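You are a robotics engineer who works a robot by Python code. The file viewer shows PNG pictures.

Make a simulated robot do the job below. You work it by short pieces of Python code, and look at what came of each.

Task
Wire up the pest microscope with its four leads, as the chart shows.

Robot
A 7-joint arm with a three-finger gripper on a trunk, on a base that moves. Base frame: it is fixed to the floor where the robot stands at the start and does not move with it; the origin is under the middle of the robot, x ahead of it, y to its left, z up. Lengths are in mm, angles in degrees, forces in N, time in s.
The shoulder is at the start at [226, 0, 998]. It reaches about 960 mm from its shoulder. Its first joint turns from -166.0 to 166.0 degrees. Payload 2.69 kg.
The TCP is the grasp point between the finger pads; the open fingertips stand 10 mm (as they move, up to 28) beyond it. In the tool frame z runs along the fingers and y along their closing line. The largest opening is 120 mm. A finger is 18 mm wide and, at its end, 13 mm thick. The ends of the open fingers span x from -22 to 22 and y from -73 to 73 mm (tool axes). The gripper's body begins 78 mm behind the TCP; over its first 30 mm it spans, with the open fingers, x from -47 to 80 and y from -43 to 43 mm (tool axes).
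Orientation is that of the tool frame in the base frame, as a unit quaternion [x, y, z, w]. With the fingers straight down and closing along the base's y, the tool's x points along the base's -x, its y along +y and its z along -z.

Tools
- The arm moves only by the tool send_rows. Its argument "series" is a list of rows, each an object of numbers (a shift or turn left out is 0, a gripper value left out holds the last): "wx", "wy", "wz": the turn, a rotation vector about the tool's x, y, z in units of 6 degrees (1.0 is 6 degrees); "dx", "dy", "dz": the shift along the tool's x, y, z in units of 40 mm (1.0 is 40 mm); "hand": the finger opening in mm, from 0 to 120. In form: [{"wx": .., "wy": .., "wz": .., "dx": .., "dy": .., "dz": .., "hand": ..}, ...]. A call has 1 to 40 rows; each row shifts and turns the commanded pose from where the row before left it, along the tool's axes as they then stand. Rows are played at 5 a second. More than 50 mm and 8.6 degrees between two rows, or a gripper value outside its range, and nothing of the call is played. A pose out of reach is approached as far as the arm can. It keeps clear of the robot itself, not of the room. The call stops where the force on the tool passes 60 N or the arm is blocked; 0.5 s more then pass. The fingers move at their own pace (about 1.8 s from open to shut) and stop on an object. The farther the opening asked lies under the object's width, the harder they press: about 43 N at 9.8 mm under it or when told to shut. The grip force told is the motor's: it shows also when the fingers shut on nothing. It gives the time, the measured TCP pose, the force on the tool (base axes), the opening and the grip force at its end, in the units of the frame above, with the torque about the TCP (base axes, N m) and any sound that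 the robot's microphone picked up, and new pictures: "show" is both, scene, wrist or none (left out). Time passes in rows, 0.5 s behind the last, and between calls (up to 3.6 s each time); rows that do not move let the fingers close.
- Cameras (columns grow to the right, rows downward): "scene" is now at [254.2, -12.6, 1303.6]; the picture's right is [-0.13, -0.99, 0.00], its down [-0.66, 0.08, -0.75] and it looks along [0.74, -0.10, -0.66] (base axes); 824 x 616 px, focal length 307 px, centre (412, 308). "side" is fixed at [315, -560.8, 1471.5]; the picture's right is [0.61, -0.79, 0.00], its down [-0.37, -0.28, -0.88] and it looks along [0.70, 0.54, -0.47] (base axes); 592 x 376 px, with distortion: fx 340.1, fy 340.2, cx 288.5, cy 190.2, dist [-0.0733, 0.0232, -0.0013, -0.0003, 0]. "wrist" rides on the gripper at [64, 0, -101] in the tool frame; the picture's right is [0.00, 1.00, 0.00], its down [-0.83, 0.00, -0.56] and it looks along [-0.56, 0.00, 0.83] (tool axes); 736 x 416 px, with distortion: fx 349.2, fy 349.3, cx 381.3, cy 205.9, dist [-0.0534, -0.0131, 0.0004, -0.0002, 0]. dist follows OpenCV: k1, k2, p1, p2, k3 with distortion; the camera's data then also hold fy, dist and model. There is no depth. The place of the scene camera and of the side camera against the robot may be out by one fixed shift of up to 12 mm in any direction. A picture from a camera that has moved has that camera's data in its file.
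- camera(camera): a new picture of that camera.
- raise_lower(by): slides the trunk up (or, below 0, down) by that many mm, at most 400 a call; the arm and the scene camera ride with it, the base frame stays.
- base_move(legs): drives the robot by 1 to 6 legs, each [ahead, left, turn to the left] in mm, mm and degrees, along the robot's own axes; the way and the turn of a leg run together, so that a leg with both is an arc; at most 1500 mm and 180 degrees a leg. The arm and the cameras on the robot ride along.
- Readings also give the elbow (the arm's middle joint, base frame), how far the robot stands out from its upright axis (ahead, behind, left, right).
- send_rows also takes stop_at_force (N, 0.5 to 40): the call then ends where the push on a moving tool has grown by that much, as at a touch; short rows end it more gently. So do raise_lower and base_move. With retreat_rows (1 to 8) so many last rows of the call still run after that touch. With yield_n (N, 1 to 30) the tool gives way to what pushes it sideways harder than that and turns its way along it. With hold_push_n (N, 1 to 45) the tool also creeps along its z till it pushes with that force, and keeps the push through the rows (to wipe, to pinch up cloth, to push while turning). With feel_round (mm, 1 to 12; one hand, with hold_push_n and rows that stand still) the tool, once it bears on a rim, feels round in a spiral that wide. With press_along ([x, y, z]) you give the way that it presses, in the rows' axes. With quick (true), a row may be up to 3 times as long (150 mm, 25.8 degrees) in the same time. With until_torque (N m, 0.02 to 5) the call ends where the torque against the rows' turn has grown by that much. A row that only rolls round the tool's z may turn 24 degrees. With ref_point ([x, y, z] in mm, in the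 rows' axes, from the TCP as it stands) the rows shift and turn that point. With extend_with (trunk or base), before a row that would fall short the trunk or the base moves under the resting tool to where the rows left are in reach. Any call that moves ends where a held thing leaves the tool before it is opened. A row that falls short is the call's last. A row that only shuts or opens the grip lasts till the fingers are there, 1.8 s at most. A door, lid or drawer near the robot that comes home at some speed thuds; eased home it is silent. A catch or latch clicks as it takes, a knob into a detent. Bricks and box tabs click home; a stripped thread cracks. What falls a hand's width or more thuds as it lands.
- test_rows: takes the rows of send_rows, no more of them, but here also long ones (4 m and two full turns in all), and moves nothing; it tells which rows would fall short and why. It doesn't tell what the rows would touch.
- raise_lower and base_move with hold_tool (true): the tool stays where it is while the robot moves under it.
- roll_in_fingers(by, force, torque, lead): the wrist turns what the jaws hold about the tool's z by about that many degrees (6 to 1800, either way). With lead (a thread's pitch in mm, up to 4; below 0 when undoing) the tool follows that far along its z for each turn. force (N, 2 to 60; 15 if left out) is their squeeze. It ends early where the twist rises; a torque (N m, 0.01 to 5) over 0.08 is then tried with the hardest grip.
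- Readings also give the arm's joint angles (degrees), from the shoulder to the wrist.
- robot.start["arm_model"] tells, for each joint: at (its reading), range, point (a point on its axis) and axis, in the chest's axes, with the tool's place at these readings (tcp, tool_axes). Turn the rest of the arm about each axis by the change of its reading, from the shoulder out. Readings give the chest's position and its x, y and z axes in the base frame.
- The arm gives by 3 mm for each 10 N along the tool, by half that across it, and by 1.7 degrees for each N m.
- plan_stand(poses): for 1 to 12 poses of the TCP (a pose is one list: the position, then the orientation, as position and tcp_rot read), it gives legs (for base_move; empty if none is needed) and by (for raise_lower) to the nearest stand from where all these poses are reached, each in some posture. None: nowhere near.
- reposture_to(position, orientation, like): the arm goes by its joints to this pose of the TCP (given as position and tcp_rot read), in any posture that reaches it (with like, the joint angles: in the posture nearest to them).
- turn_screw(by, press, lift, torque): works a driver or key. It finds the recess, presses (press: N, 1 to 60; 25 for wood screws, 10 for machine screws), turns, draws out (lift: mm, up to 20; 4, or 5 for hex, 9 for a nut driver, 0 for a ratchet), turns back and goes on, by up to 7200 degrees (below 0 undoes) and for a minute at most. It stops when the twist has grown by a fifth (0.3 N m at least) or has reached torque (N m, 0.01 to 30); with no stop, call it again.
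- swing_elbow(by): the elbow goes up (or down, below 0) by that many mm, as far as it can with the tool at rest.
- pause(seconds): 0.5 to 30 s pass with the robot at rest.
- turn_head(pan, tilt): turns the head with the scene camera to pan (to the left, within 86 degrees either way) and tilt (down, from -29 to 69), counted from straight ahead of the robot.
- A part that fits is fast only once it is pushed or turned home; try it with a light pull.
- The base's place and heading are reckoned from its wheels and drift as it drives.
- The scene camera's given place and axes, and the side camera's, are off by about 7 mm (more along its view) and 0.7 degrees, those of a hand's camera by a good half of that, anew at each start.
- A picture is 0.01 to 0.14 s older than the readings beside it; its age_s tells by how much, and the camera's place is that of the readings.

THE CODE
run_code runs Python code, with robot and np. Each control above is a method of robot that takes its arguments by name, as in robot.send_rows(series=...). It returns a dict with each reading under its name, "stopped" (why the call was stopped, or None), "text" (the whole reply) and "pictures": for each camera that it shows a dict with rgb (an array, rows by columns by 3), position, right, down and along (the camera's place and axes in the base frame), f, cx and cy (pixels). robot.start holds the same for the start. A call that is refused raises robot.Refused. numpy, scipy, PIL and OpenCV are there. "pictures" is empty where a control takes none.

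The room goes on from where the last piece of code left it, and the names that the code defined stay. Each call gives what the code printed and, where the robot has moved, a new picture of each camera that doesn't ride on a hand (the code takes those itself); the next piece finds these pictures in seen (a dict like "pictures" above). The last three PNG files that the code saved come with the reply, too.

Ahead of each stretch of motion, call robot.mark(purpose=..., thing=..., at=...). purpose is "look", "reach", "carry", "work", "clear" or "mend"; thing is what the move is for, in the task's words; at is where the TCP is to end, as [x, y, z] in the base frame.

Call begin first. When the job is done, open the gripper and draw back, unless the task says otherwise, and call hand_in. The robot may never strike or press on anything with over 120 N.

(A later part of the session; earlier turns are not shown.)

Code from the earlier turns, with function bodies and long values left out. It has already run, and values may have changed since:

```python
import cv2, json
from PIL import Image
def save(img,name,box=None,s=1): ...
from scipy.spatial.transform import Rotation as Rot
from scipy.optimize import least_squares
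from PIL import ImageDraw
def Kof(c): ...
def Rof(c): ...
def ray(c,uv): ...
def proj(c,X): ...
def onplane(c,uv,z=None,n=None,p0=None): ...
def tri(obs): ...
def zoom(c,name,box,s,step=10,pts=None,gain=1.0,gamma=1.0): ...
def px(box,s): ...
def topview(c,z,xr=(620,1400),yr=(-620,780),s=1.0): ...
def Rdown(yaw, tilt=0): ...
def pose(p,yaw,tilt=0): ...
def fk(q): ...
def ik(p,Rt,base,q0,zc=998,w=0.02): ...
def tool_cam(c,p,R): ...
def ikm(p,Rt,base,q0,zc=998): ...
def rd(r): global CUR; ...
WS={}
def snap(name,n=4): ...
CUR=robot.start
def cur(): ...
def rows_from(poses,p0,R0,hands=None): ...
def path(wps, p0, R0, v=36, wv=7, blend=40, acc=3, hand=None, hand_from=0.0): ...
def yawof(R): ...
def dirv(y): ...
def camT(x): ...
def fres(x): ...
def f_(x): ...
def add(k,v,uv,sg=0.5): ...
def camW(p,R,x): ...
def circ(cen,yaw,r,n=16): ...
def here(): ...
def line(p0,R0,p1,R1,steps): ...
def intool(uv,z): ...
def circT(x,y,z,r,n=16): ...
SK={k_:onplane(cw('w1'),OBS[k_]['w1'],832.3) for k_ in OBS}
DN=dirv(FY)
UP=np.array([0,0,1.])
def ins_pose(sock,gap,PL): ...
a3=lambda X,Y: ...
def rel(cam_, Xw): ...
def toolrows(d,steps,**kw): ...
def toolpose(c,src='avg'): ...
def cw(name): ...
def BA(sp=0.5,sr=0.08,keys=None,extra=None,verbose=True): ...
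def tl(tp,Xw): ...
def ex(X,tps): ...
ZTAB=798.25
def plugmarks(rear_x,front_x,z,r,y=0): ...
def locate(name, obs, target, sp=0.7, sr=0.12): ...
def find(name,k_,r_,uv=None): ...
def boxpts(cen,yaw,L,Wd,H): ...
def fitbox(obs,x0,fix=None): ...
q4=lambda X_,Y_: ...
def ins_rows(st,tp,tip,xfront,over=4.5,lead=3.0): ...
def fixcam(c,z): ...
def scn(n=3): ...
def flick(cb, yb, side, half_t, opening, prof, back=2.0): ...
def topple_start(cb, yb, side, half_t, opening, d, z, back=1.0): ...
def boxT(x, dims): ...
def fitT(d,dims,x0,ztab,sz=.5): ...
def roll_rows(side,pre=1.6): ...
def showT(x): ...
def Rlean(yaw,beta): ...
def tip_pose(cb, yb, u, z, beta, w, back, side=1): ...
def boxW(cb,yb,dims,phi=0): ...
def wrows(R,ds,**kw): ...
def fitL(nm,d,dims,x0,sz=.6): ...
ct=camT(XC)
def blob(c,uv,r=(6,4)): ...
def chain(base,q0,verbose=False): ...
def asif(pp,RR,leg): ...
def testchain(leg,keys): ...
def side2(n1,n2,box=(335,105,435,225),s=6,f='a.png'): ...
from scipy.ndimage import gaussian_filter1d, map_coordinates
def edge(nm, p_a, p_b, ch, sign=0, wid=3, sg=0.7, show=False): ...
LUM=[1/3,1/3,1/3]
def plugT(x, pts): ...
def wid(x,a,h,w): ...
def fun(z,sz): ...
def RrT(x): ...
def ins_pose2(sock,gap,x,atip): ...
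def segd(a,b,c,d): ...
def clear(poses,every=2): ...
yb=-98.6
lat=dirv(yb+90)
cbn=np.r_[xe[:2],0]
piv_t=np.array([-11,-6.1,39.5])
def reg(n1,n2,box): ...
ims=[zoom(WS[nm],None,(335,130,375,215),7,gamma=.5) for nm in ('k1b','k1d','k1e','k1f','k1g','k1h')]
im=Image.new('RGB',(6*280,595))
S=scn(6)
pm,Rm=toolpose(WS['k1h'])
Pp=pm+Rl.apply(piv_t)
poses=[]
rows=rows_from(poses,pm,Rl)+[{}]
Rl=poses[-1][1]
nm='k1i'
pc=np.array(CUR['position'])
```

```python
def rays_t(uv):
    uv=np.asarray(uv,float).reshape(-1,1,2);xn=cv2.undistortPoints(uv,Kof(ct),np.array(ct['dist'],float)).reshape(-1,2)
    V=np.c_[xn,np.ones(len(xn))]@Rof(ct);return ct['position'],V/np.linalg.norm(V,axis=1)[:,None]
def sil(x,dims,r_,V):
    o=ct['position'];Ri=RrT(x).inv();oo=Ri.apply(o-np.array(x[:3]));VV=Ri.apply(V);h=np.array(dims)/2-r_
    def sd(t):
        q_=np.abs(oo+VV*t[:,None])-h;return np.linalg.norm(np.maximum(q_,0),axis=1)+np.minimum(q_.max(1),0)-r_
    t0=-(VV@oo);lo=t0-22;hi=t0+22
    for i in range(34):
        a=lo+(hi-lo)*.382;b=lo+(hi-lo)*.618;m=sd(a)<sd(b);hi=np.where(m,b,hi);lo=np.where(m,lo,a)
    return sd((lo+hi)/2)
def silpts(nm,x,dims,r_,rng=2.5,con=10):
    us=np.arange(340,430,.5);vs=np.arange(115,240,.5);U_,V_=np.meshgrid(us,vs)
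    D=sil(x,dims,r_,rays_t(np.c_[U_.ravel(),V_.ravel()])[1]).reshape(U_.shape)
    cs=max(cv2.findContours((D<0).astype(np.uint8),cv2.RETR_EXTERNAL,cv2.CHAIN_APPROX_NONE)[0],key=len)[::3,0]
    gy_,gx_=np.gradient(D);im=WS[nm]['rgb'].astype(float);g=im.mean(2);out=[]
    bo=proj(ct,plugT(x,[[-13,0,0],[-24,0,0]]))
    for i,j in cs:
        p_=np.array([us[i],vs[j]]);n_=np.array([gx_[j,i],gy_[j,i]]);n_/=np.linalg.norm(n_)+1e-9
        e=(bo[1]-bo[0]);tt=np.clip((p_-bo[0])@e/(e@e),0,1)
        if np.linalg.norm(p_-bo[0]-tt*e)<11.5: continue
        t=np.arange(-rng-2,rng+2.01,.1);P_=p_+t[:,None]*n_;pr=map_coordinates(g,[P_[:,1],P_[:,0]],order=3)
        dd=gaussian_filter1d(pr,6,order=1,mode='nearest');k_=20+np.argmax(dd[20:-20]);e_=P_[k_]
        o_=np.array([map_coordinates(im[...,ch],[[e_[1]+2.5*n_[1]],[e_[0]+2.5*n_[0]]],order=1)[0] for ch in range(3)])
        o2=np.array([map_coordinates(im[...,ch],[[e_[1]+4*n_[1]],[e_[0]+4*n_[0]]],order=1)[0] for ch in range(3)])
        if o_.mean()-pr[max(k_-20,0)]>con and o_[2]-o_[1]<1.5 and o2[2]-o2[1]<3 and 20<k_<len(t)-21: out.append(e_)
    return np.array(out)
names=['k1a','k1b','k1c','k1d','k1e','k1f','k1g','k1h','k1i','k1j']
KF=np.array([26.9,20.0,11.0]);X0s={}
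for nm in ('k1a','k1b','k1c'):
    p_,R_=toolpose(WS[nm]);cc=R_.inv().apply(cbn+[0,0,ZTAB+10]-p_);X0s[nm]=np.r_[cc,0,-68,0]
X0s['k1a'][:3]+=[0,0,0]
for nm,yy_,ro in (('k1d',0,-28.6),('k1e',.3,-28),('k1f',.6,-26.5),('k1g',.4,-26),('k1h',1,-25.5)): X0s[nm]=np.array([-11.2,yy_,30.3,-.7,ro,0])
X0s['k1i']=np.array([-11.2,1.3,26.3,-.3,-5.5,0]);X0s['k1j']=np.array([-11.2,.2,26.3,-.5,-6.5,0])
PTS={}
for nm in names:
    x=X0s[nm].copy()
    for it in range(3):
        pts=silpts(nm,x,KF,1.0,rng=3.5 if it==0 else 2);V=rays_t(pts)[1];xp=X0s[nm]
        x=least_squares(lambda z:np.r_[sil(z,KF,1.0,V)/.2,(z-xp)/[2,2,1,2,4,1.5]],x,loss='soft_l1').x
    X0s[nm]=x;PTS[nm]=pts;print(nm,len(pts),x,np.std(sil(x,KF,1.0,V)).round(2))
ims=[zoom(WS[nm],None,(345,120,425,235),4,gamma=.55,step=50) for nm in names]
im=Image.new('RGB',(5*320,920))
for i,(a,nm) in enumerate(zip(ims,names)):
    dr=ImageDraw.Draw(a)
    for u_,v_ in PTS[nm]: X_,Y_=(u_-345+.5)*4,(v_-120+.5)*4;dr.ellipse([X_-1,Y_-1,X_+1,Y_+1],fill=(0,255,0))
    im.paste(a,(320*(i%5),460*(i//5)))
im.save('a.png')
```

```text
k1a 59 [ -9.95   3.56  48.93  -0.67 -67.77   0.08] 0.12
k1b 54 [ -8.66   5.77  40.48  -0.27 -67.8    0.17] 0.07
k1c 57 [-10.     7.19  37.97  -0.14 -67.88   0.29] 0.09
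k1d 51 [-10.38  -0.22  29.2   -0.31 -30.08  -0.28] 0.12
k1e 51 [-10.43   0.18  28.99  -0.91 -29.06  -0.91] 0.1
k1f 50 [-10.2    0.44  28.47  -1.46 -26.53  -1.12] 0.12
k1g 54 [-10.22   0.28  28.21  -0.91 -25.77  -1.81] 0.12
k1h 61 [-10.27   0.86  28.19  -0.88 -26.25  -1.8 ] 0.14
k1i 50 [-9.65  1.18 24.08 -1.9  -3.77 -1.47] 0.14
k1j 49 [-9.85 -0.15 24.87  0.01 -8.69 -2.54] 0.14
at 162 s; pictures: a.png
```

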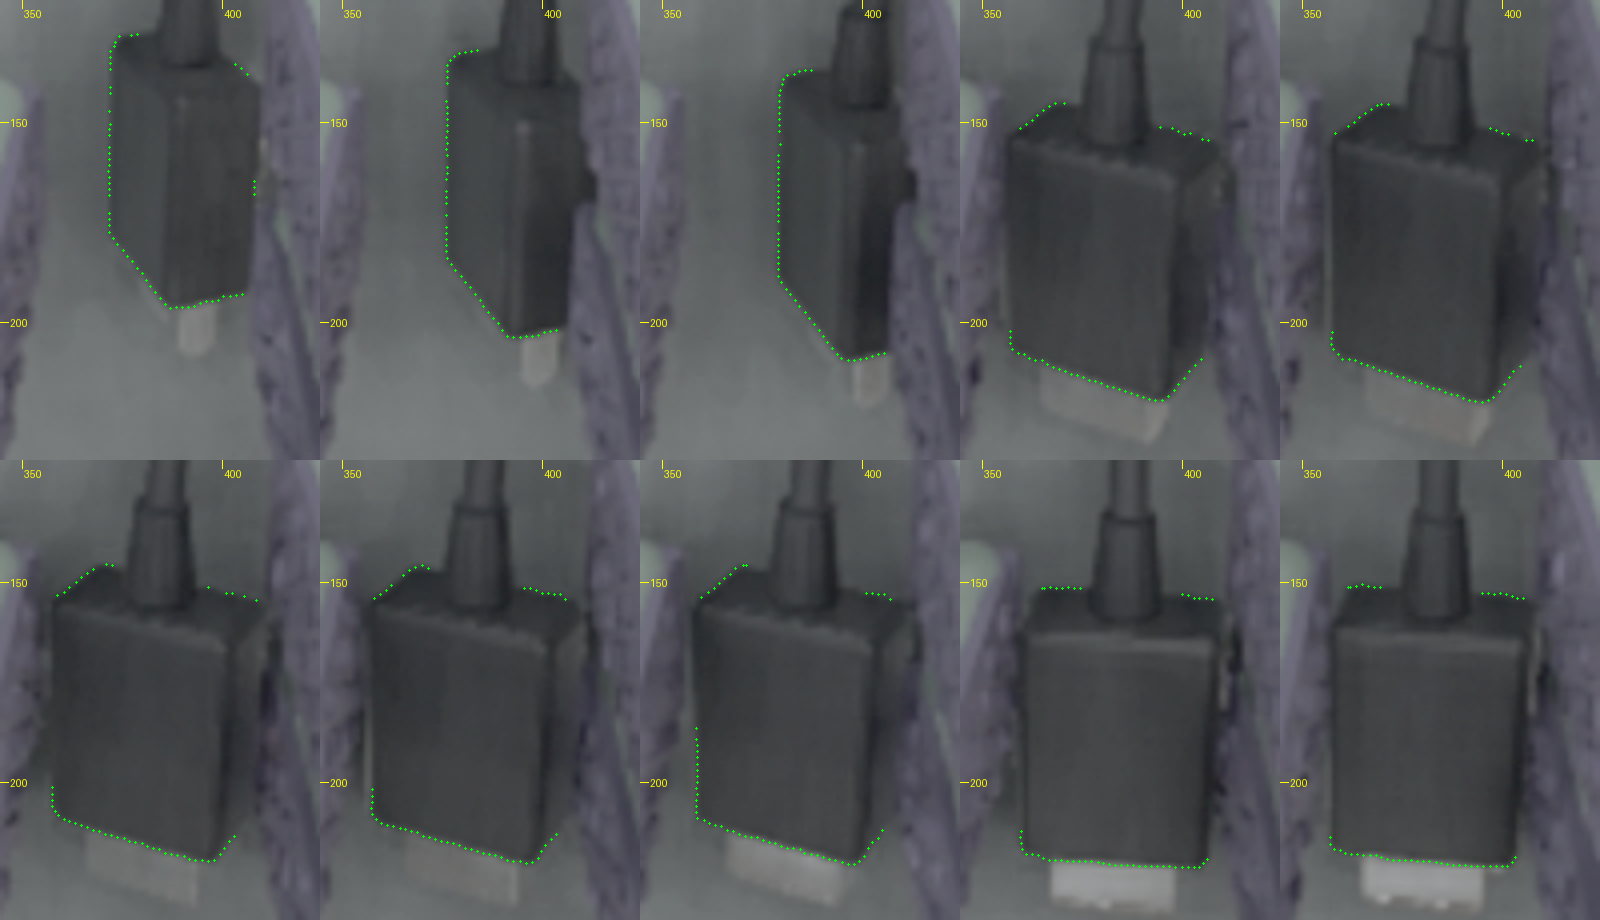

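```python
for nm in names[3:]:
    x=X0s[nm];ex=[]
    B=plugT(x,[[-11,-10,5.0],[11,-10,5.0]]);uv=proj(ct,B)
    for t in np.linspace(.2,.9,9):
        p_=uv[0]+(uv[1]-uv[0])*t;ex.append(edge(nm,p_+[-1.6,0],p_+[3.5,0],LUM,-1,1,.6))
    if nm in('k1i','k1j'):
        uv=proj(ct,plugT(x,[[-11,10,-4.5 if 0 else 4.5],[11,10,4.5]]))
        for t in np.linspace(.75,1.0,6):
            p_=uv[0]+(uv[1]-uv[0])*t;ex.append(edge(nm,p_+[-2,0],p_+[4,0],LUM,1,1,.6))
    print(nm,np.round(np.array(ex)[:,0],1));PTS[nm]=np.r_[PTS[nm][:len(PTS[nm])],ex]
VS={nm:rays_t(PTS[nm])[1] for nm in names};TP={nm:toolpose(WS[nm]) for nm in names}
def joint(z,show=False):
    dims=z[:3];r_=z[3];dzt=z[4];res=[(dims-[26.9,20,11])/[1,1,1],[(r_-1)/.5,dzt/.4]];lts=[]
    for i,nm in enumerate(names):
        x=z[5+6*i:11+6*i];res.append(sil(x,dims,r_,VS[nm])/.25);p_,R_=TP[nm]
        h=dims/2;W=p_+R_.apply(plugT(x,[[sa*h[0],sl*h[1],su*h[2]] for sa in(1,-1) for sl in(1,-1) for su in(1,-1)]))
        lo=[W[:4,2].min()-ZTAB-dzt,W[4:,2].min()-ZTAB-dzt]
        if nm!='k1j': res.append([np.mean(lo)/(.7 if nm!='k1i' else 1.5),(lo[0]-lo[1])/(.2 if nm!='k1i' else .4)])
        if i<3: res.append([(x[4]+68)/.5])
        else: lts.append(plugT(x,[[0,h[1],-h[2]]])[0])
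        if show: print(nm,x,'low',np.round(lo,1),'lt',plugT(x,[[0,h[1],-h[2]]])[0])
    lts=np.array(lts);res.append((np.diff(lts,axis=0)[:,[0,2]]/.3).ravel())
    res.append([(z[5+6*9+5]-z[5+6*8+5])/.7])
    return np.concatenate(res)
z0=np.r_[KF,1.0,0,np.concatenate([X0s[nm] for nm in names])]
s=least_squares(joint,z0,loss='soft_l1',max_nfev=25);z=s.x;print(z[:5]);joint(z,True)
C=np.linalg.inv(s.jac.T@s.jac);print('sd',np.sqrt(np.diag(C))[-6:])
xk1=z[-6:].copy();KF=z[:3].copy();KR=z[3]
```

```text
k1d [355.2 355.  355.9 356.1 356.  356.  356.1 356.5 357.1]
k1e [357.4 357.5 357.4 357.5 357.6 357.6 357.6 357.6 357.6]
k1f [357.3 357.4 357.4 357.3 356.2 359.5 358.9 358.4 357.6]
k1g [356.9 357.4 357.3 357.5 357.6 357.7 357.6 357.6 357.5]
k1h [357.5 357.6 357.6 358.  358.  358.7 358.8 358.9 358.8]
k1i [358.5 358.7 359.1 359.2 359.7 360.  360.2 360.1 360.1 410.8 410.4 407.6 406.9 406.7 406.8]
k1j [355.  357.1 355.8 356.9 357.2 357.4 357.3 357.4 357.3 405.2 407.1 403.9 403.8 403.7 403.8]
[27.75 20.19 11.49  1.79  0.18]
k1a [-10.45   3.58  49.9   -0.46 -67.75   0.03] low [0.1 0.2] lt [-10.53  12.72  42.73]
k1b [ -9.1    5.79  41.34  -0.02 -67.8    0.13] low [0.2 0.3] lt [-9.12 14.92 34.16]
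k1c [-10.33   7.23  38.6    0.07 -67.83   0.23] low [-0.  0.] lt [-10.34  16.36  31.41]
k1d [-10.77  -0.34  29.84   0.4  -29.99   0.48] low [-0.6 -0.5] lt [-10.69  11.27  29.76]
k1e [-10.73   0.25  29.55  -1.11 -28.6   -0.4 ] low [0.2 0.3] lt [-10.96  11.86  29.76]
k1f [-10.63   0.37  29.2   -0.98 -26.71  -0.36] low [0.6 0.6] lt [-10.84  11.97  29.79]
k1g [-10.55   0.29  28.72  -1.15 -24.75  -0.29] low [0. 0.] lt [-10.79  11.87  29.71]
k1h [-10.66   0.7   28.81  -0.25 -25.56  -0.33] low [-0.4 -0.4] lt [-10.71  12.28  29.63]
k1i [-10.44   1.    25.33   0.03  -7.11  -0.68] low [1.1 0.9] lt [-10.49  11.73  29.78]
k1j [-10.29  -0.07  25.51  -0.73  -7.14  -0.54] low [3.4 3.3] lt [-10.47  10.66  29.95]
sd [0.38 0.1  0.65 0.71 1.26 1.  ]
at 162 s; pictures: none, as the robot has not moved
```

```python
c=cw('k1j');zoom(c,'a.png',(345,200,420,245),14,gamma=.7)
top=plugT(xk1,[[23,0,2.25]])[0]
for uv in ((365,228.8),(395,231.6)):
    X=onplane(ct,uv,n=RrT(xk1).apply([0,0,1]),p0=top);print(RrT(xk1).inv().apply(X-xk1[:3])*[-1,1,-1])
AK=23.5
pg,Rg=ins_pose2(SK['m_video'],12,xk1,AK)
p0=np.array(CUR['position']);R0=Rot.from_quat(CUR['tcp_rot'])
wps=[(p0+np.array([-8,0,55]),Rlean(-96,18)),(np.array([1065,350,925]),Rlean(-76,8)),(np.array([1020,110,915]),Rlean(-28,-3)),(pg-22*DN+10*UP,Rg),(pg,Rg)]
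rows,poses=path(wps,p0,R0,v=36,wv=7,blend=[28,70,60,14])
t=robot.test_rows(series=rows);print(pg,len(rows),t['text']);clear(poses)
```

```text
[21.2  -6.99  2.25]
[21.2   6.59  2.25]
[1050.54   10.35  859.42] 20 every row is in reach
[1141.  446.  844.] -98 [ -10.  100.  -92.   82. -103.   91.    3.] el [ 983.  104. 1058.] wr [1050.  459. 1061.] chart 127 213 mic 204
[1132.  441.  885.] -96 [ -9. 102. -88.  81. -97.  93.  -2.] el [ 980.   97. 1077.] wr [1057.  449. 1108.] chart 136 189 mic 204
[1098.  395.  909.] -85 [ -0. 104. -83.  91. -89.  95. -11.] el [ 980.   41. 1088.] wr [1046.  393. 1138.] chart 149 149 mic 195
[1067.  336.  921.] -76 [ 10. 104. -79. 101. -81.  95. -20.] el [ 971.  -23. 1094.] wr [1035.  328. 1154.] chart 146 119 mic 193
[1053.  283.  922.] -63 [ 19. 105. -77. 107. -77.  96. -35.] el [ 955.  -71. 1097.] wr [1033.  278. 1157.] chart 157 100 mic 192
[1040.  218.  920.] -50 [ 29. 105. -76. 112. -73.  96. -52.] el [ 928. -125. 1100.] wr [1031.  217. 1155.] chart 191 103 mic 186
[1029.  154.  917.] -37 [ 38. 106. -75. 116. -70.  97. -70.] el [ 893. -172. 1104.] wr [1029.  160. 1152.] chart 235 154 mic 170
[1023.   99.  906.] -25 [ 46. 106. -77. 119. -69.  97. -88.] el [ 860. -205. 1106.] wr [1030.  113. 1141.] chart 277 216 mic 161
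[1027.   36.  880.] -12 [  54.  105.  -80.  120.  -73.   97. -108.] el [ 825. -235. 1099.] wr [1034.   60. 1114.] chart 326 294 mic 161
[1043.   11.  863.] -7 [  55.  105.  -83.  118.  -77.   96. -117.] el [ 820. -240. 1093.] wr [1049.   40. 1097.] chart 349 328 mic 153
[1051.   10.  859.] -7 [  54.  104.  -84.  117.  -77.   95. -117.] el [ 824. -238. 1091.] wr [1057.   39. 1093.] chart 353 331 mic 146
at 162 s; pictures: scene, side, a.png
```

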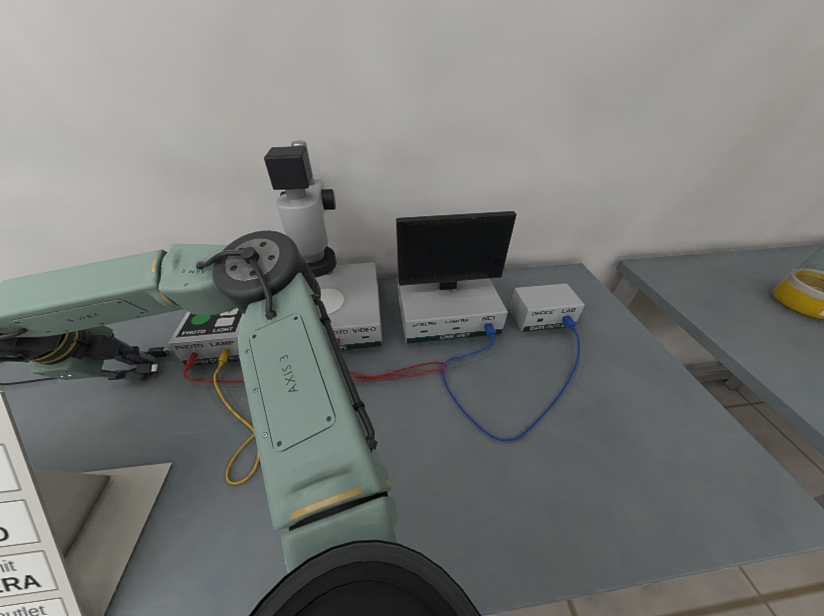

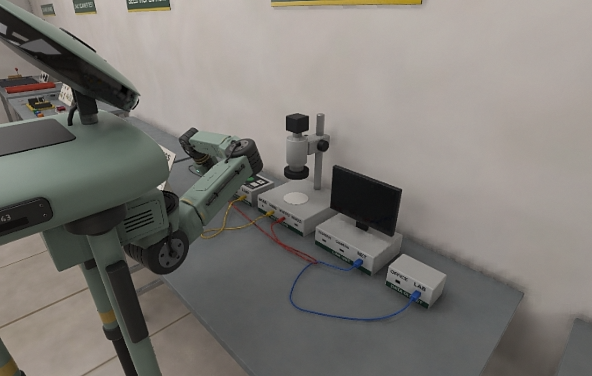

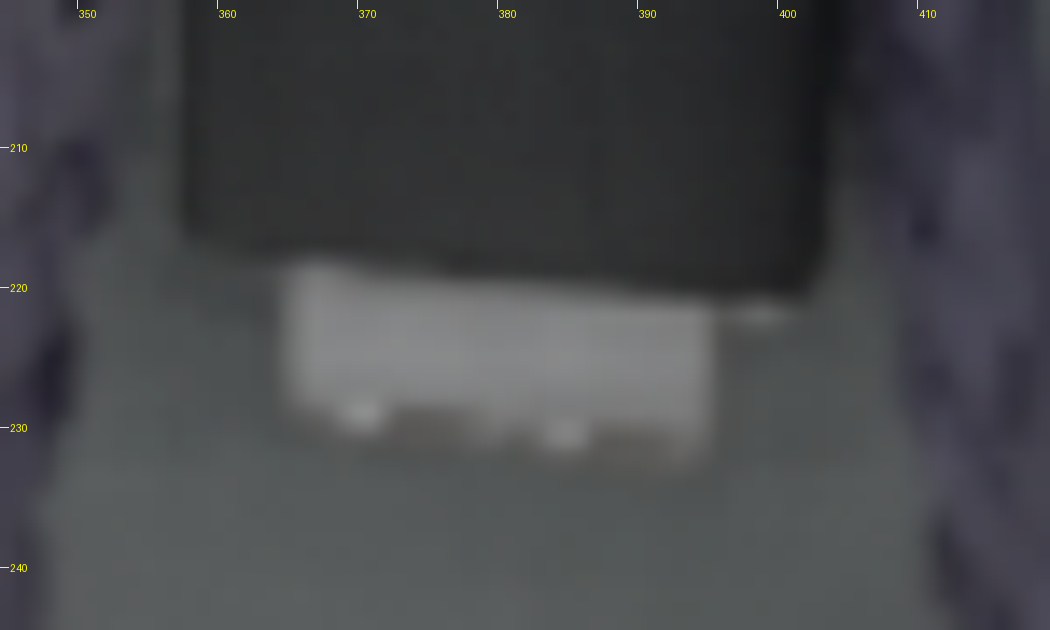

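```python
AK=22.8
pg,Rg=ins_pose2(SK['m_video'],12,xk1,AK)
wps=[(p0+np.array([-8,0,55]),Rlean(-96,18)),(np.array([1068,350,925]),Rlean(-76,8)),(np.array([1022,110,915]),Rlean(-28,-3)),(pg-22*DN+8*UP,Rg),(pg,Rg)]
rows,poses=path(wps,p0,R0,v=34,wv=6.5,blend=[28,70,60,14])
robot.mark(purpose='carry',thing='first plug of the black lead to Microscope VIDEO',at=list(map(float,pg)))
r=rd(robot.send_rows(series=rows));CMD=(pg,Rg)
snap('k1k',8);c=cw('k1k');save(c['rgb'],'b.png',s=1.5)
zoom(c,'a.png',(335,125,435,290),7,gamma=.65,pts=[proj(c,SK['m_video'])]+list(proj(ct,plugT(xk1,[[AK,6.9,2.2],[AK,-6.9,2.2],[13.9,10,5.7],[13.9,-10,5.7]]))))
```

```text
{'stopped': None, 'clock': 166.4, 'position': [1052.7, 8.1, 858.2], 'tcp_rot': [0.066, 0.996, -0.059, -0.01], 'force': [-1.1, 0.2, -0.2], 'moment': [0.01, -0.01, -0.01], 'grip_width': 22.0, 'gripper_force': 40.3, 'joint angles': [54.1, 102.4, -82.9, 116.1, -78.4, 97.2, -117.8], 'elbow': [824.3, -238.7, 1077.2], 'robot x, y, heading': [405.3, 84.2, -7.9], 'trunk travel left (down, up)': [-577.0, 37.0]}
k1k cam in tool [  65.95   -0.12 -100.4 ] [-0.5555, 0.003, 0.8315] [0.0057, 1.0, 0.0001]
at 166 s; pictures: scene, side, b.png, a.png
```

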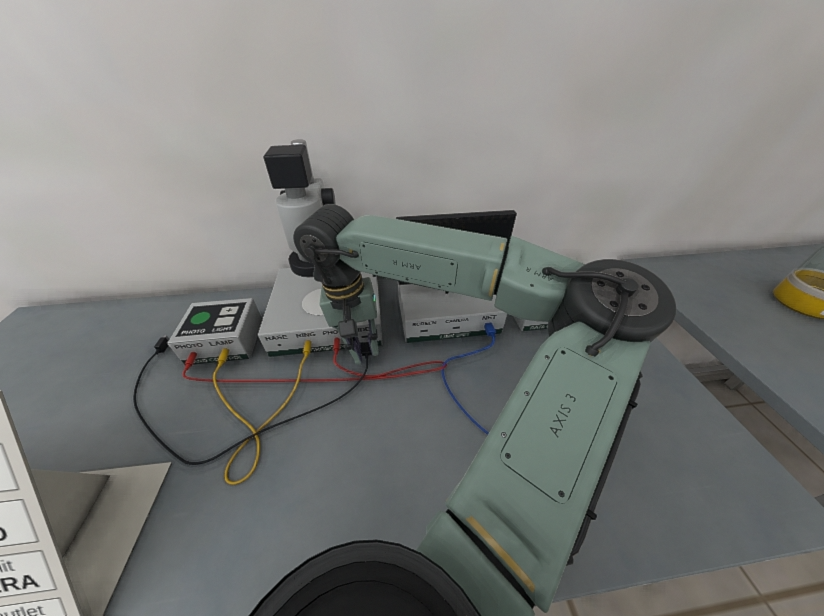

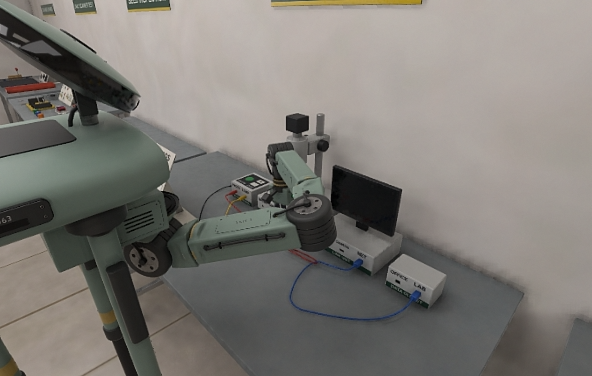

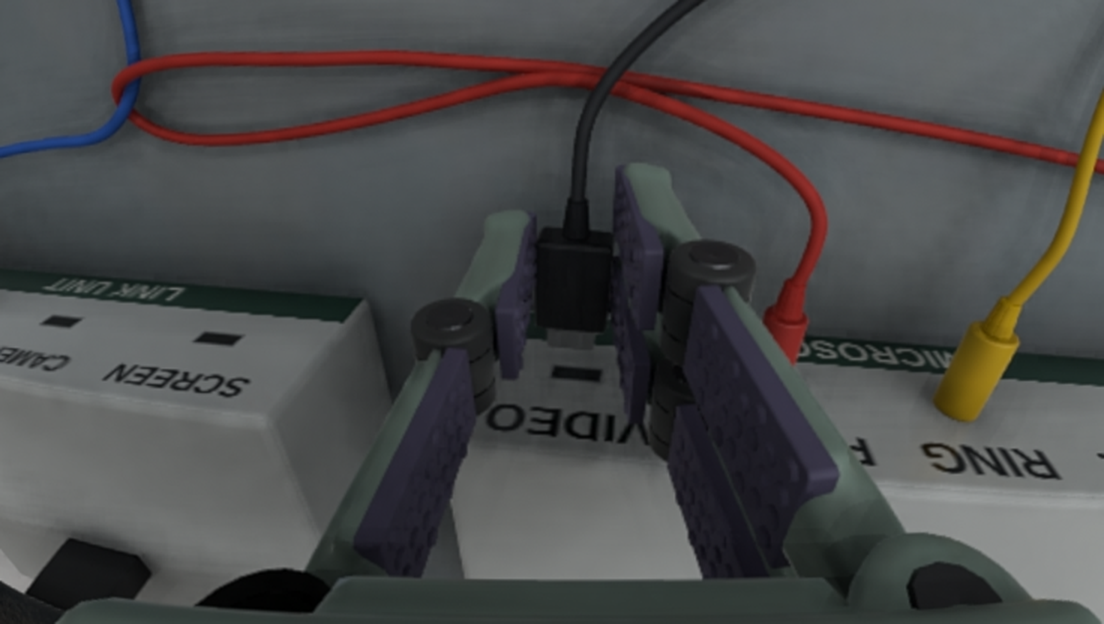

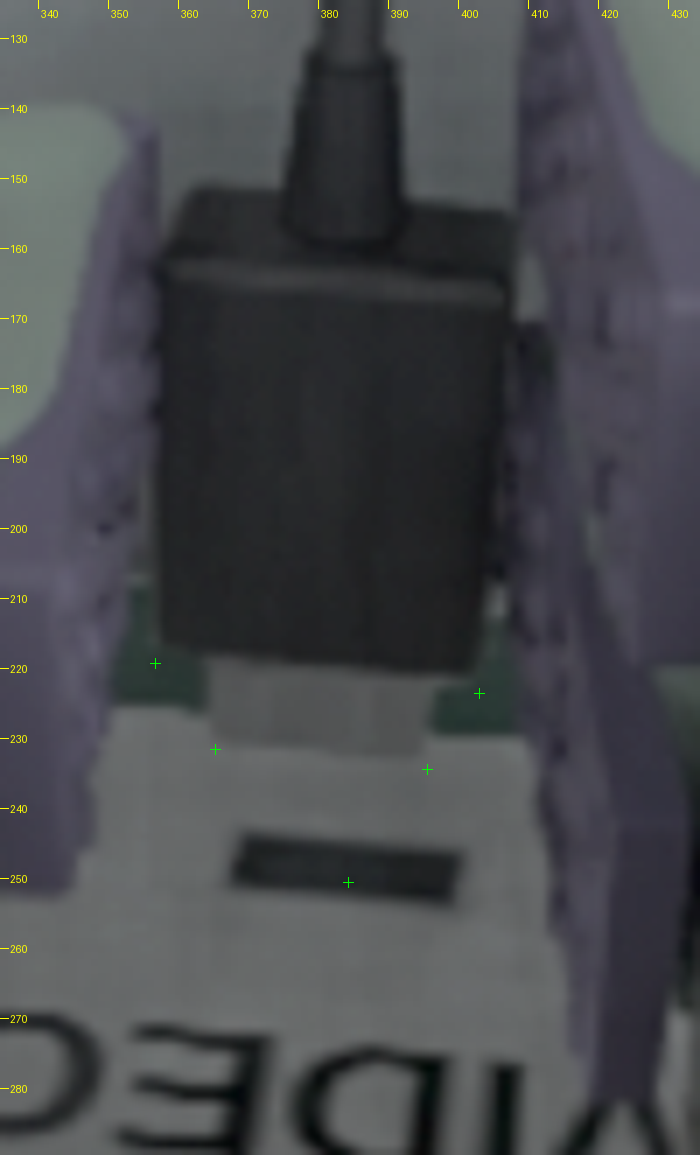

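```python
AK=22.1
obs={'m_video':(blob(WS['k1k'],(384,248.5),(22,8)),0.6),'l_screen':(find('k1k','l_screen',(22,8)),0.6),'l_camera':(find('k1k','l_camera',(20,7)),0.6)}
print(obs['m_video'],proj(c,SK['m_video']))
st,tp=locate('k1k',obs,'m_video')
tipT=plugT(xk1,[[AK,-0.1,0]])[0]
n=tp[1].inv().apply(DN);gap=(st-tipT)@n;off=st-tipT-gap*n;print('gap',gap,'off tool',off,'world',tp[1].apply(off),tp[0]-CMD[0],np.degrees((CMD[1].inv()*tp[1]).as_rotvec()))
if np.linalg.norm(off)<4:
    robot.mark(purpose='carry',thing='first plug of the black lead into Microscope VIDEO',at=list(map(float,tp[0]+tp[1].apply(off)+(gap+8.2)*DN)))
    r=rd(robot.send_rows(series=toolrows((gap-3)*n+0.85*off,[1.3,1])))
    snap('k1l',8);c=cw('k1l')
    zoom(c,'a.png',(345,200,420,270),12,gamma=.7,pts=[proj(c,SK['m_video'])])
    obs={'l_screen':(find('k1l','l_screen',(22,8)),0.6),'l_camera':(find('k1l','l_camera',(20,7)),0.6)}
```

```text
l_screen [144.6 227.1] [145.14 225.43]
l_camera [ 39.9 215.2] [ 40.58 213.87]
(array([384.34, 248.77]), 0.6) [384.32 250.64]
dpose [ 0.55 -0.08  0.64 -0.01 -0.02 -0.01] dsock [-0.09  0.01  0.07] cost 1.8
gap 10.775090328745062 off tool [-0.01  1.9  -1.16] world [0.29 2.01 0.93] [ 1.65 -2.32 -0.87] [-0.27  0.08  0.12]
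{'stopped': None, 'clock': 167.1, 'position': [1060.4, 9.0, 858.9], 'tcp_rot': [0.066, 0.996, -0.059, -0.01], 'force': [0.4, 0.6, 1.0], 'moment': [0.02, 0.01, -0.02], 'grip_width': 22.0, 'gripper_force': 40.7, 'joint angles': [53.1, 102.4, -83.3, 114.6, -78.7, 97.3, -118.3], 'elbow': [826.8, -236.9, 1079.1], 'robot x, y, heading': [405.3, 84.1, -7.9], 'trunk travel left (down, up)': [-577.0, 37.0]}
k1l cam in tool [  65.02    0.16 -101.66] [-0.5574, 0.0006, 0.8303] [0.005, 1.0, 0.0025]
l_screen [137.8 212.1] [137.14 212.86]
l_camera [ 33.2 201.2] [ 32.41 202.16]
at 167 s; pictures: scene, side, a.png
```

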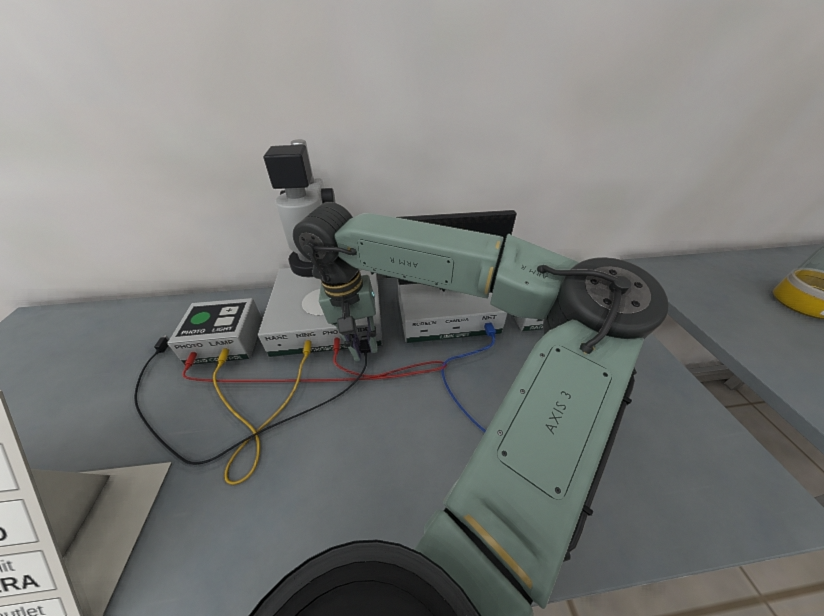

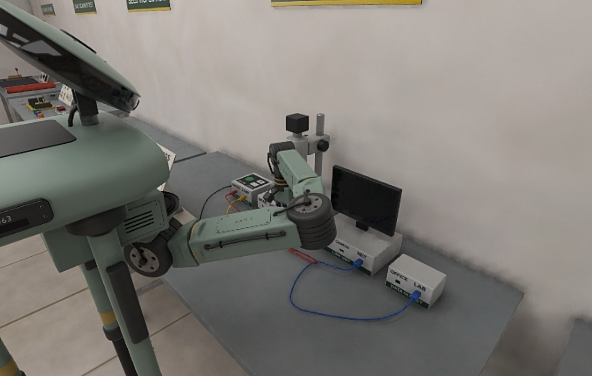

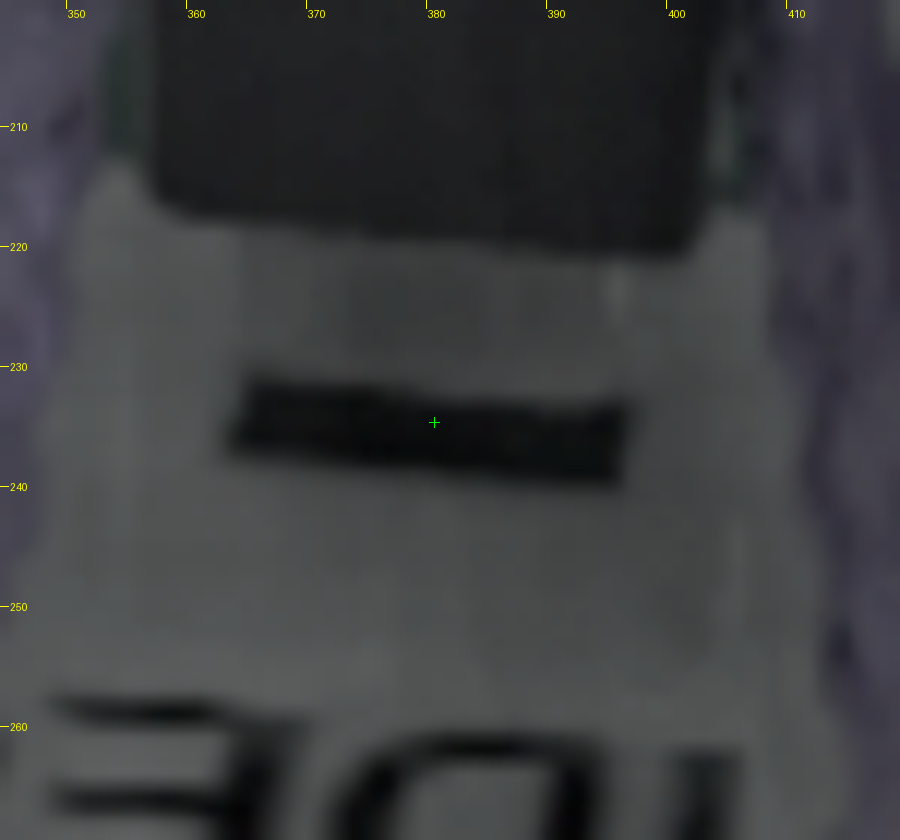

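```python
obs['m_video']=(np.array([380.3,235.0]),0.6)
st,tp=locate('k1l',obs,'m_video')
n=tp[1].inv().apply(DN);gap=(st-tipT)@n;off=st-tipT-gap*n;print(gap,off)
DK=AK-13.9
rest=gap+DK+4.5;k_=int(np.ceil((rest-9)/2.5));steps=[(rest-9)/k_]*k_+[2,1.5,1.5,1,1]
if np.linalg.norm(off)<1.5:
    rows=toolrows(2*n+0.7*off,[1])+toolrows((rest-2)*n,steps)
    robot.mark(purpose='work',thing='first plug of the black lead into Microscope VIDEO (push home)',at=list(map(float,tp[0]+(gap+DK)*DN)))
    r=rd(robot.send_rows(series=rows,stop_at_force=16))
    snap('k1m',6);zoom(WS['k1m'],'a.png',(335,125,435,290),6,gamma=.65);print(tp[0]+(gap+DK)*DN)
```

```text
dpose [-0.03  0.15 -0.24  0.07 -0.01 -0.06] dsock [ 0.01 -0.09 -0.03] cost 1.0
3.2836837823648493 [ 0.01 -0.15 -0.38]
{'stopped': None, 'clock': 169.2, 'position': [1072.1, 9.0, 860.1], 'tcp_rot': [0.066, 0.996, -0.06, -0.017], 'force': [-13.2, 0.5, 0.6], 'moment': [0.03, 0.37, -0.03], 'grip_width': 21.6, 'gripper_force': 39.6, 'joint angles': [51.5, 102.3, -83.9, 111.5, -78.5, 97.9, -119.9], 'elbow': [833.3, -230.7, 1077.8], 'robot x, y, heading': [405.3, 84.1, -7.9], 'trunk travel left (down, up)': [-577.0, 37.0]}
   > heard: snap
k1m cam in tool [  66.42   -1.61 -100.77] [-0.5562, 0.0021, 0.831] [0.0047, 1.0, 0.0007]
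[1071.96    7.44  859.06]
at 169 s; pictures: scene, side, a.png
```

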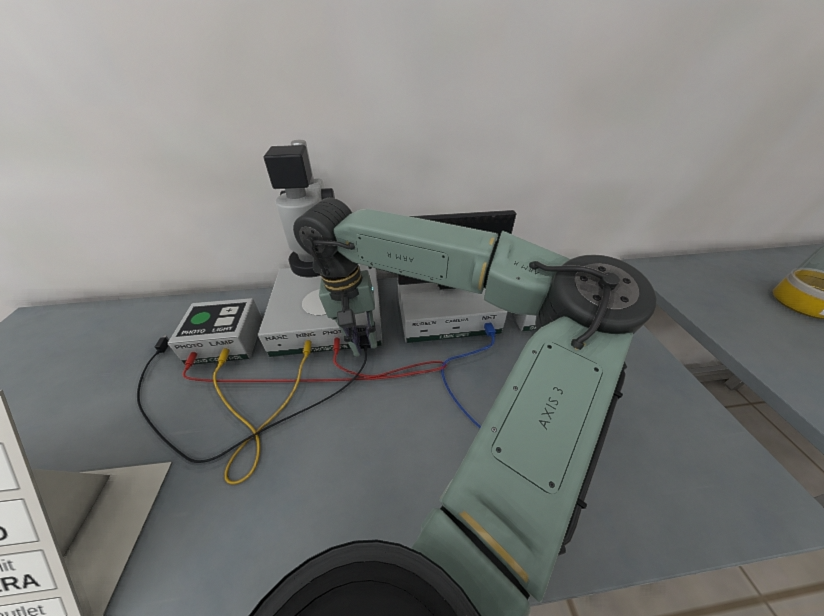

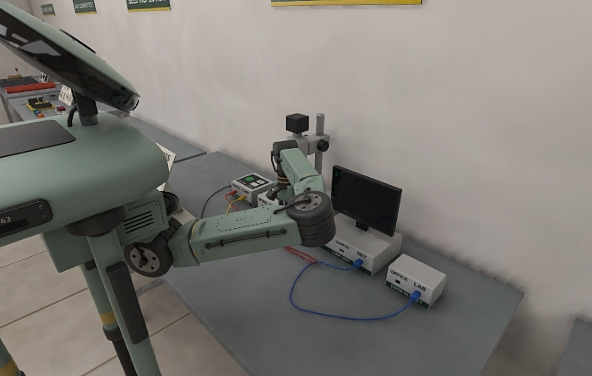

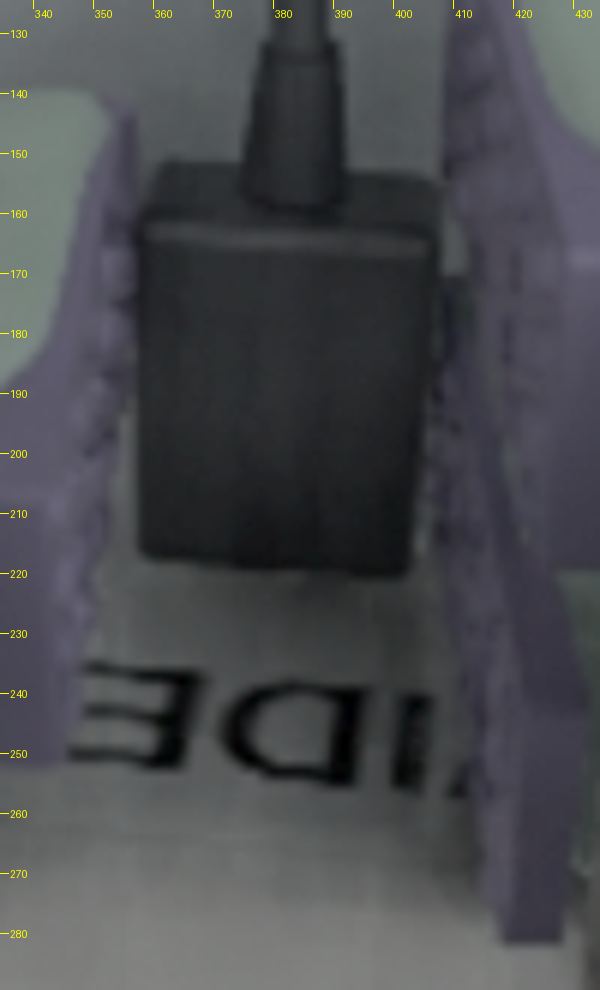

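```python
robot.mark(purpose='work',thing='black lead plug in Microscope VIDEO (light pull check)',at=list(map(float,np.array(CUR['position'])-1*DN)))
r=rd(robot.send_rows(series=toolrows(-5.8*n,[2,2,1.5])+[{},{}]))
snap('k1n',3)
S=scn(10)
zoom(S,'a.png',(135,322,195,372),16,gamma=.7)
topview(S,ZTAB+3,xr=(860,1300),yr=(-100,620),s=1.8).save('b.png')
Sd=dict(robot.camera(camera='side')['pictures']['side']);Sd['rgb']=np.mean([robot.camera(camera='side')['pictures']['side']['rgb'].astype(np.float32) for i in range(6)],0).round().astype(np.uint8)
zoom(Sd,'c.png',(195,165,265,225),14,gamma=.7)
```

```text
{'stopped': None, 'clock': 170.3, 'position': [1071.6, 8.9, 859.7], 'tcp_rot': [0.064, 0.996, -0.061, -0.009], 'force': [3.4, -0.5, -0.1], 'moment': [0.0, -0.04, 0.06], 'grip_width': 21.6, 'gripper_force': 39.8, 'joint angles': [52.1, 102.4, -83.7, 112.6, -79.1, 97.4, -119.6], 'elbow': [834.7, -228.4, 1078.6], 'robot x, y, heading': [405.4, 84.1, -7.9], 'trunk travel left (down, up)': [-577.0, 37.0]}
   > mean force: [2.67, -0.6, -0.83]
k1n cam in tool [  66.17   -2.18 -100.83] [-0.5568, 0.0025, 0.8306] [0.0045, 0.9999, -0.0]
at 170 s; pictures: scene, side, a.png, b.png, c.png
```

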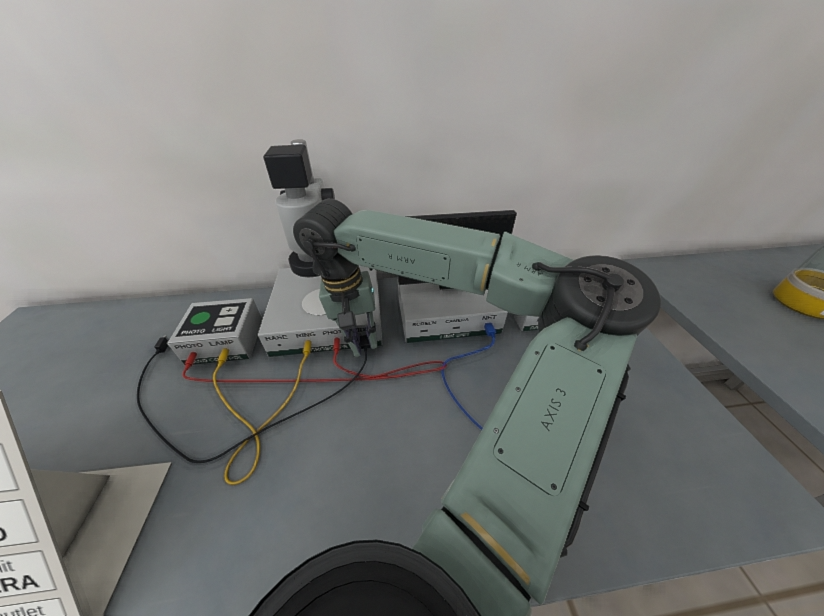

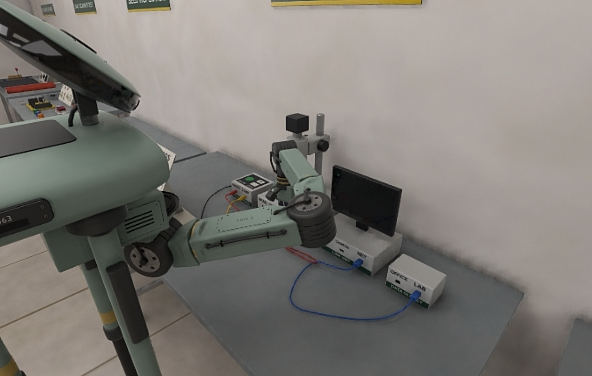

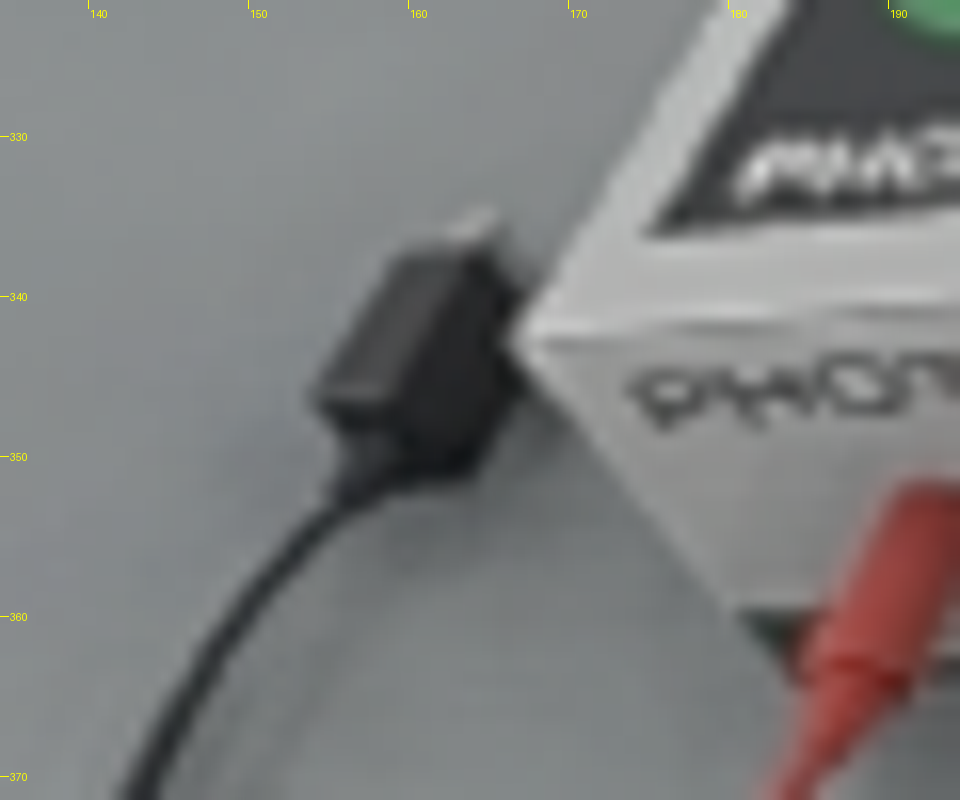

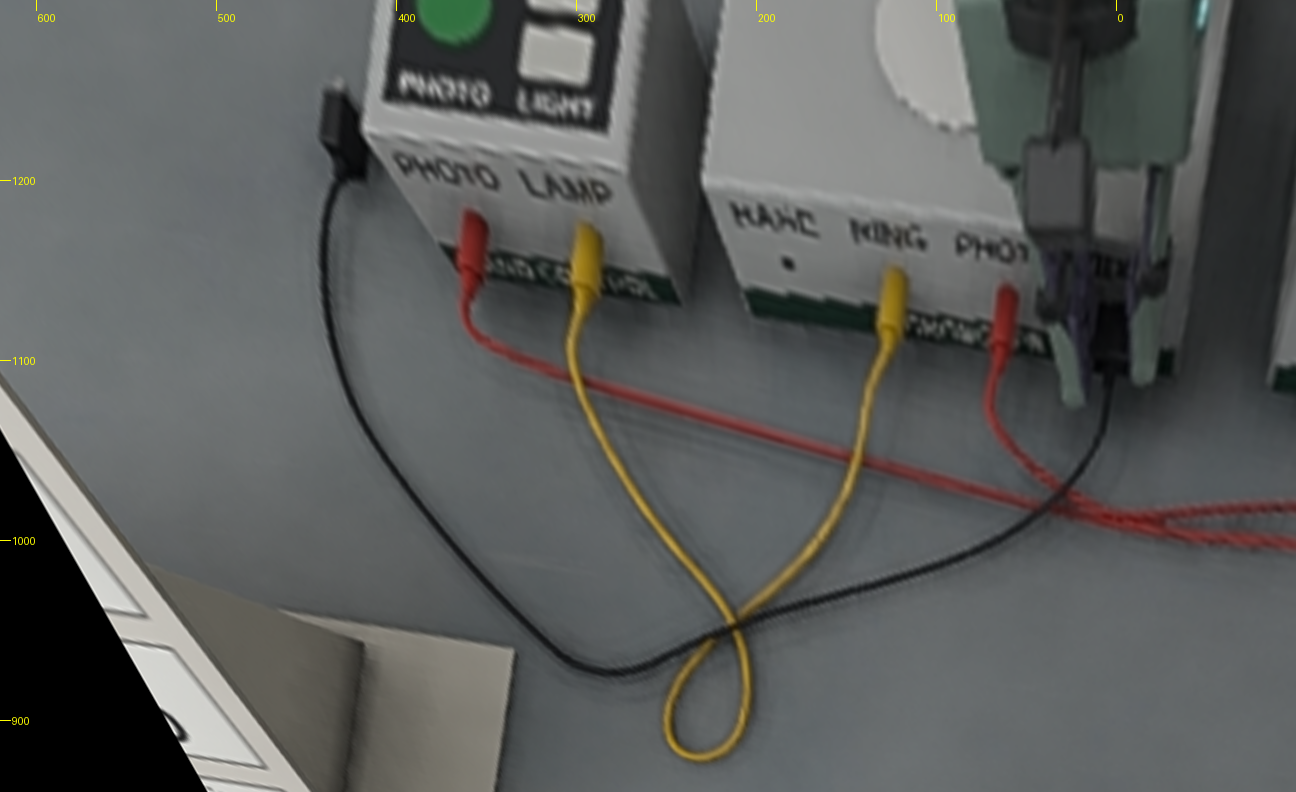

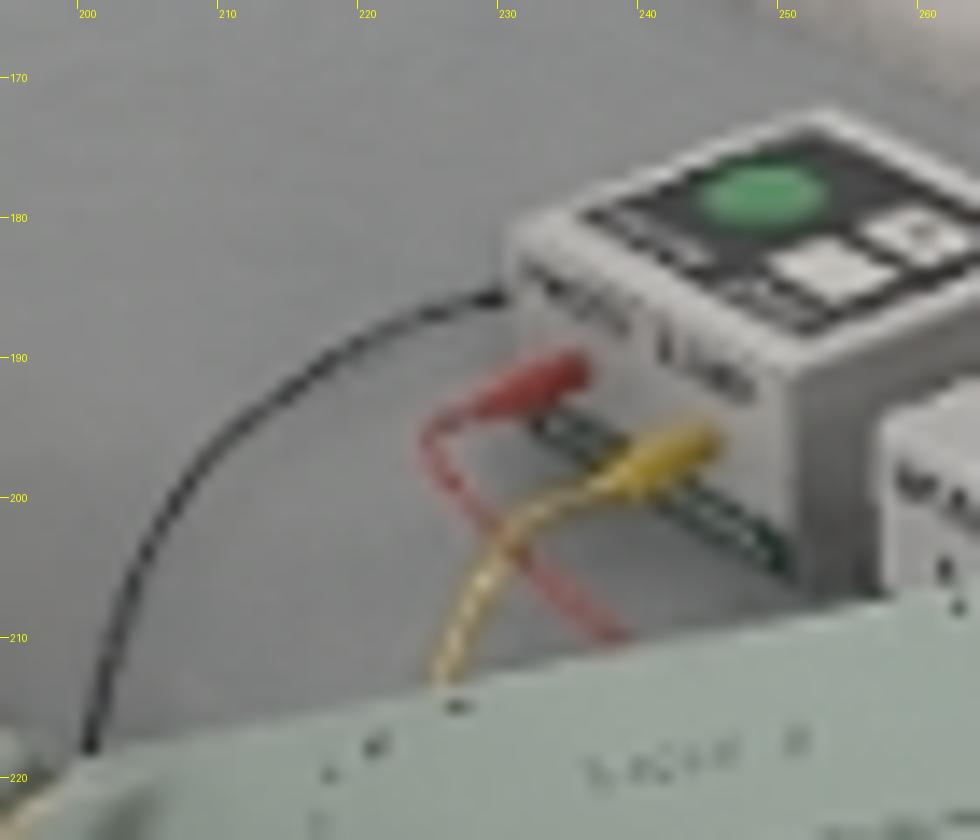

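```python
KV=(27.0,10.7,19.6)
q=px((135,322),16)
k2n=fitbox([(S,dict(rlt=q(306,398),flt=q(400,248),frt=q(465,248),rrt=q(390,407),rrb=q(468,482)))],[1215,424,-5],fix=KV)
zoom(S,'a.png',(135,322,195,372),16,gamma=.7,pts=[proj(S,v) for v in boxW(k2n[:2],k2n[2],KV).values()])
print('hand control corners',[onplane(S,uv,866) for uv in (q(512,340),(190,303))])
cb=np.r_[k2n[:2]+[-1.5,-1.5],0];yb=k2n[2]
ZP=ZTAB+9+30
Rp=Rdown(yb);pre=cb-10.6*dirv(yb)+[0,0,ZP+24]
p0=np.array(CUR['position']);R0=Rot.from_quat(CUR['tcp_rot'])
p1=p0+R0.apply([3,0,-26])
wps=[(p1+np.array([-28,30,45]),Rlean(-8,-3)),(np.array([1065,250,935]),Rdown(-8)),(pre+np.array([-15,-8,62]),Rp),(pre,Rp)]
rows,poses=path(wps,p1,R0,v=42,wv=7,blend=[30,90,35])
t=robot.test_rows(series=rows_from(line(p0,R0,p1,R0,[1,2]),p0,R0)+rows+toolrows([0,0,24],[1]));print(pre,len(rows),t['text']);clear(poses)
```

```text
box [1215.59  423.1    -5.9 ] maxres 1.0
hand control corners [array([1149.7 ,  368.44,  866.  ]), array([1269.76,  355.7 ,  866.  ])]
[1203.55  422.69  861.25] 16 every row is in reach
[1065.   17.  893.] -7 [  52.  106.  -81.  113.  -74.   98. -119.] el [ 832. -228. 1105.] wr [1070.   43. 1127.] chart 358 325 mic 133
[1045.   48.  926.] -8 [  52.  107.  -75.  115.  -69.   98. -114.] el [ 831. -225. 1114.] wr [1047.   61. 1161.] chart 332 293 mic 148
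[1051.  127.  932.] -8 [  41.  107.  -75.  112.  -69.   98. -105.] el [ 882. -180. 1113.] wr [1052.  134. 1168.] chart 269 219 mic 142
[1063.  206.  934.] -8 [ 28. 107. -77. 106. -70.  98. -99.] el [ 927. -121. 1110.] wr [1064.  209. 1169.] chart 218 151 mic 159
[1093.  281.  932.] -8 [ 15. 107. -80.  94. -72.  98. -99.] el [ 959.  -50. 1107.] wr [1093.  281. 1168.] chart 204 116 mic 158
[1138.  347.  928.] -7 [   2.  107.  -86.   76.  -75.   98. -105.] el [ 975.   29. 1104.] wr [1138.  347. 1163.] chart 228 141 mic 159
[1185.  409.  916.] -6 [ -14.  106.  -93.   52.  -75.   97. -115.] el [ 971.  123. 1096.] wr [1185.  409. 1151.] chart 202 181 mic 189
[1201.  421.  871.] -6 [ -17.  103.  -97.   47.  -76.   94. -118.] el [ 972.  143. 1073.] wr [1201.  421. 1106.] chart 190 207 mic 196
[1204.  423.  861.] -6 [ -17.  102.  -97.   47.  -76.   93. -118.] el [ 973.  146. 1069.] wr [1204.  423. 1097.] chart 189 213 mic 196
at 170 s; pictures: scene, side, a.png
```

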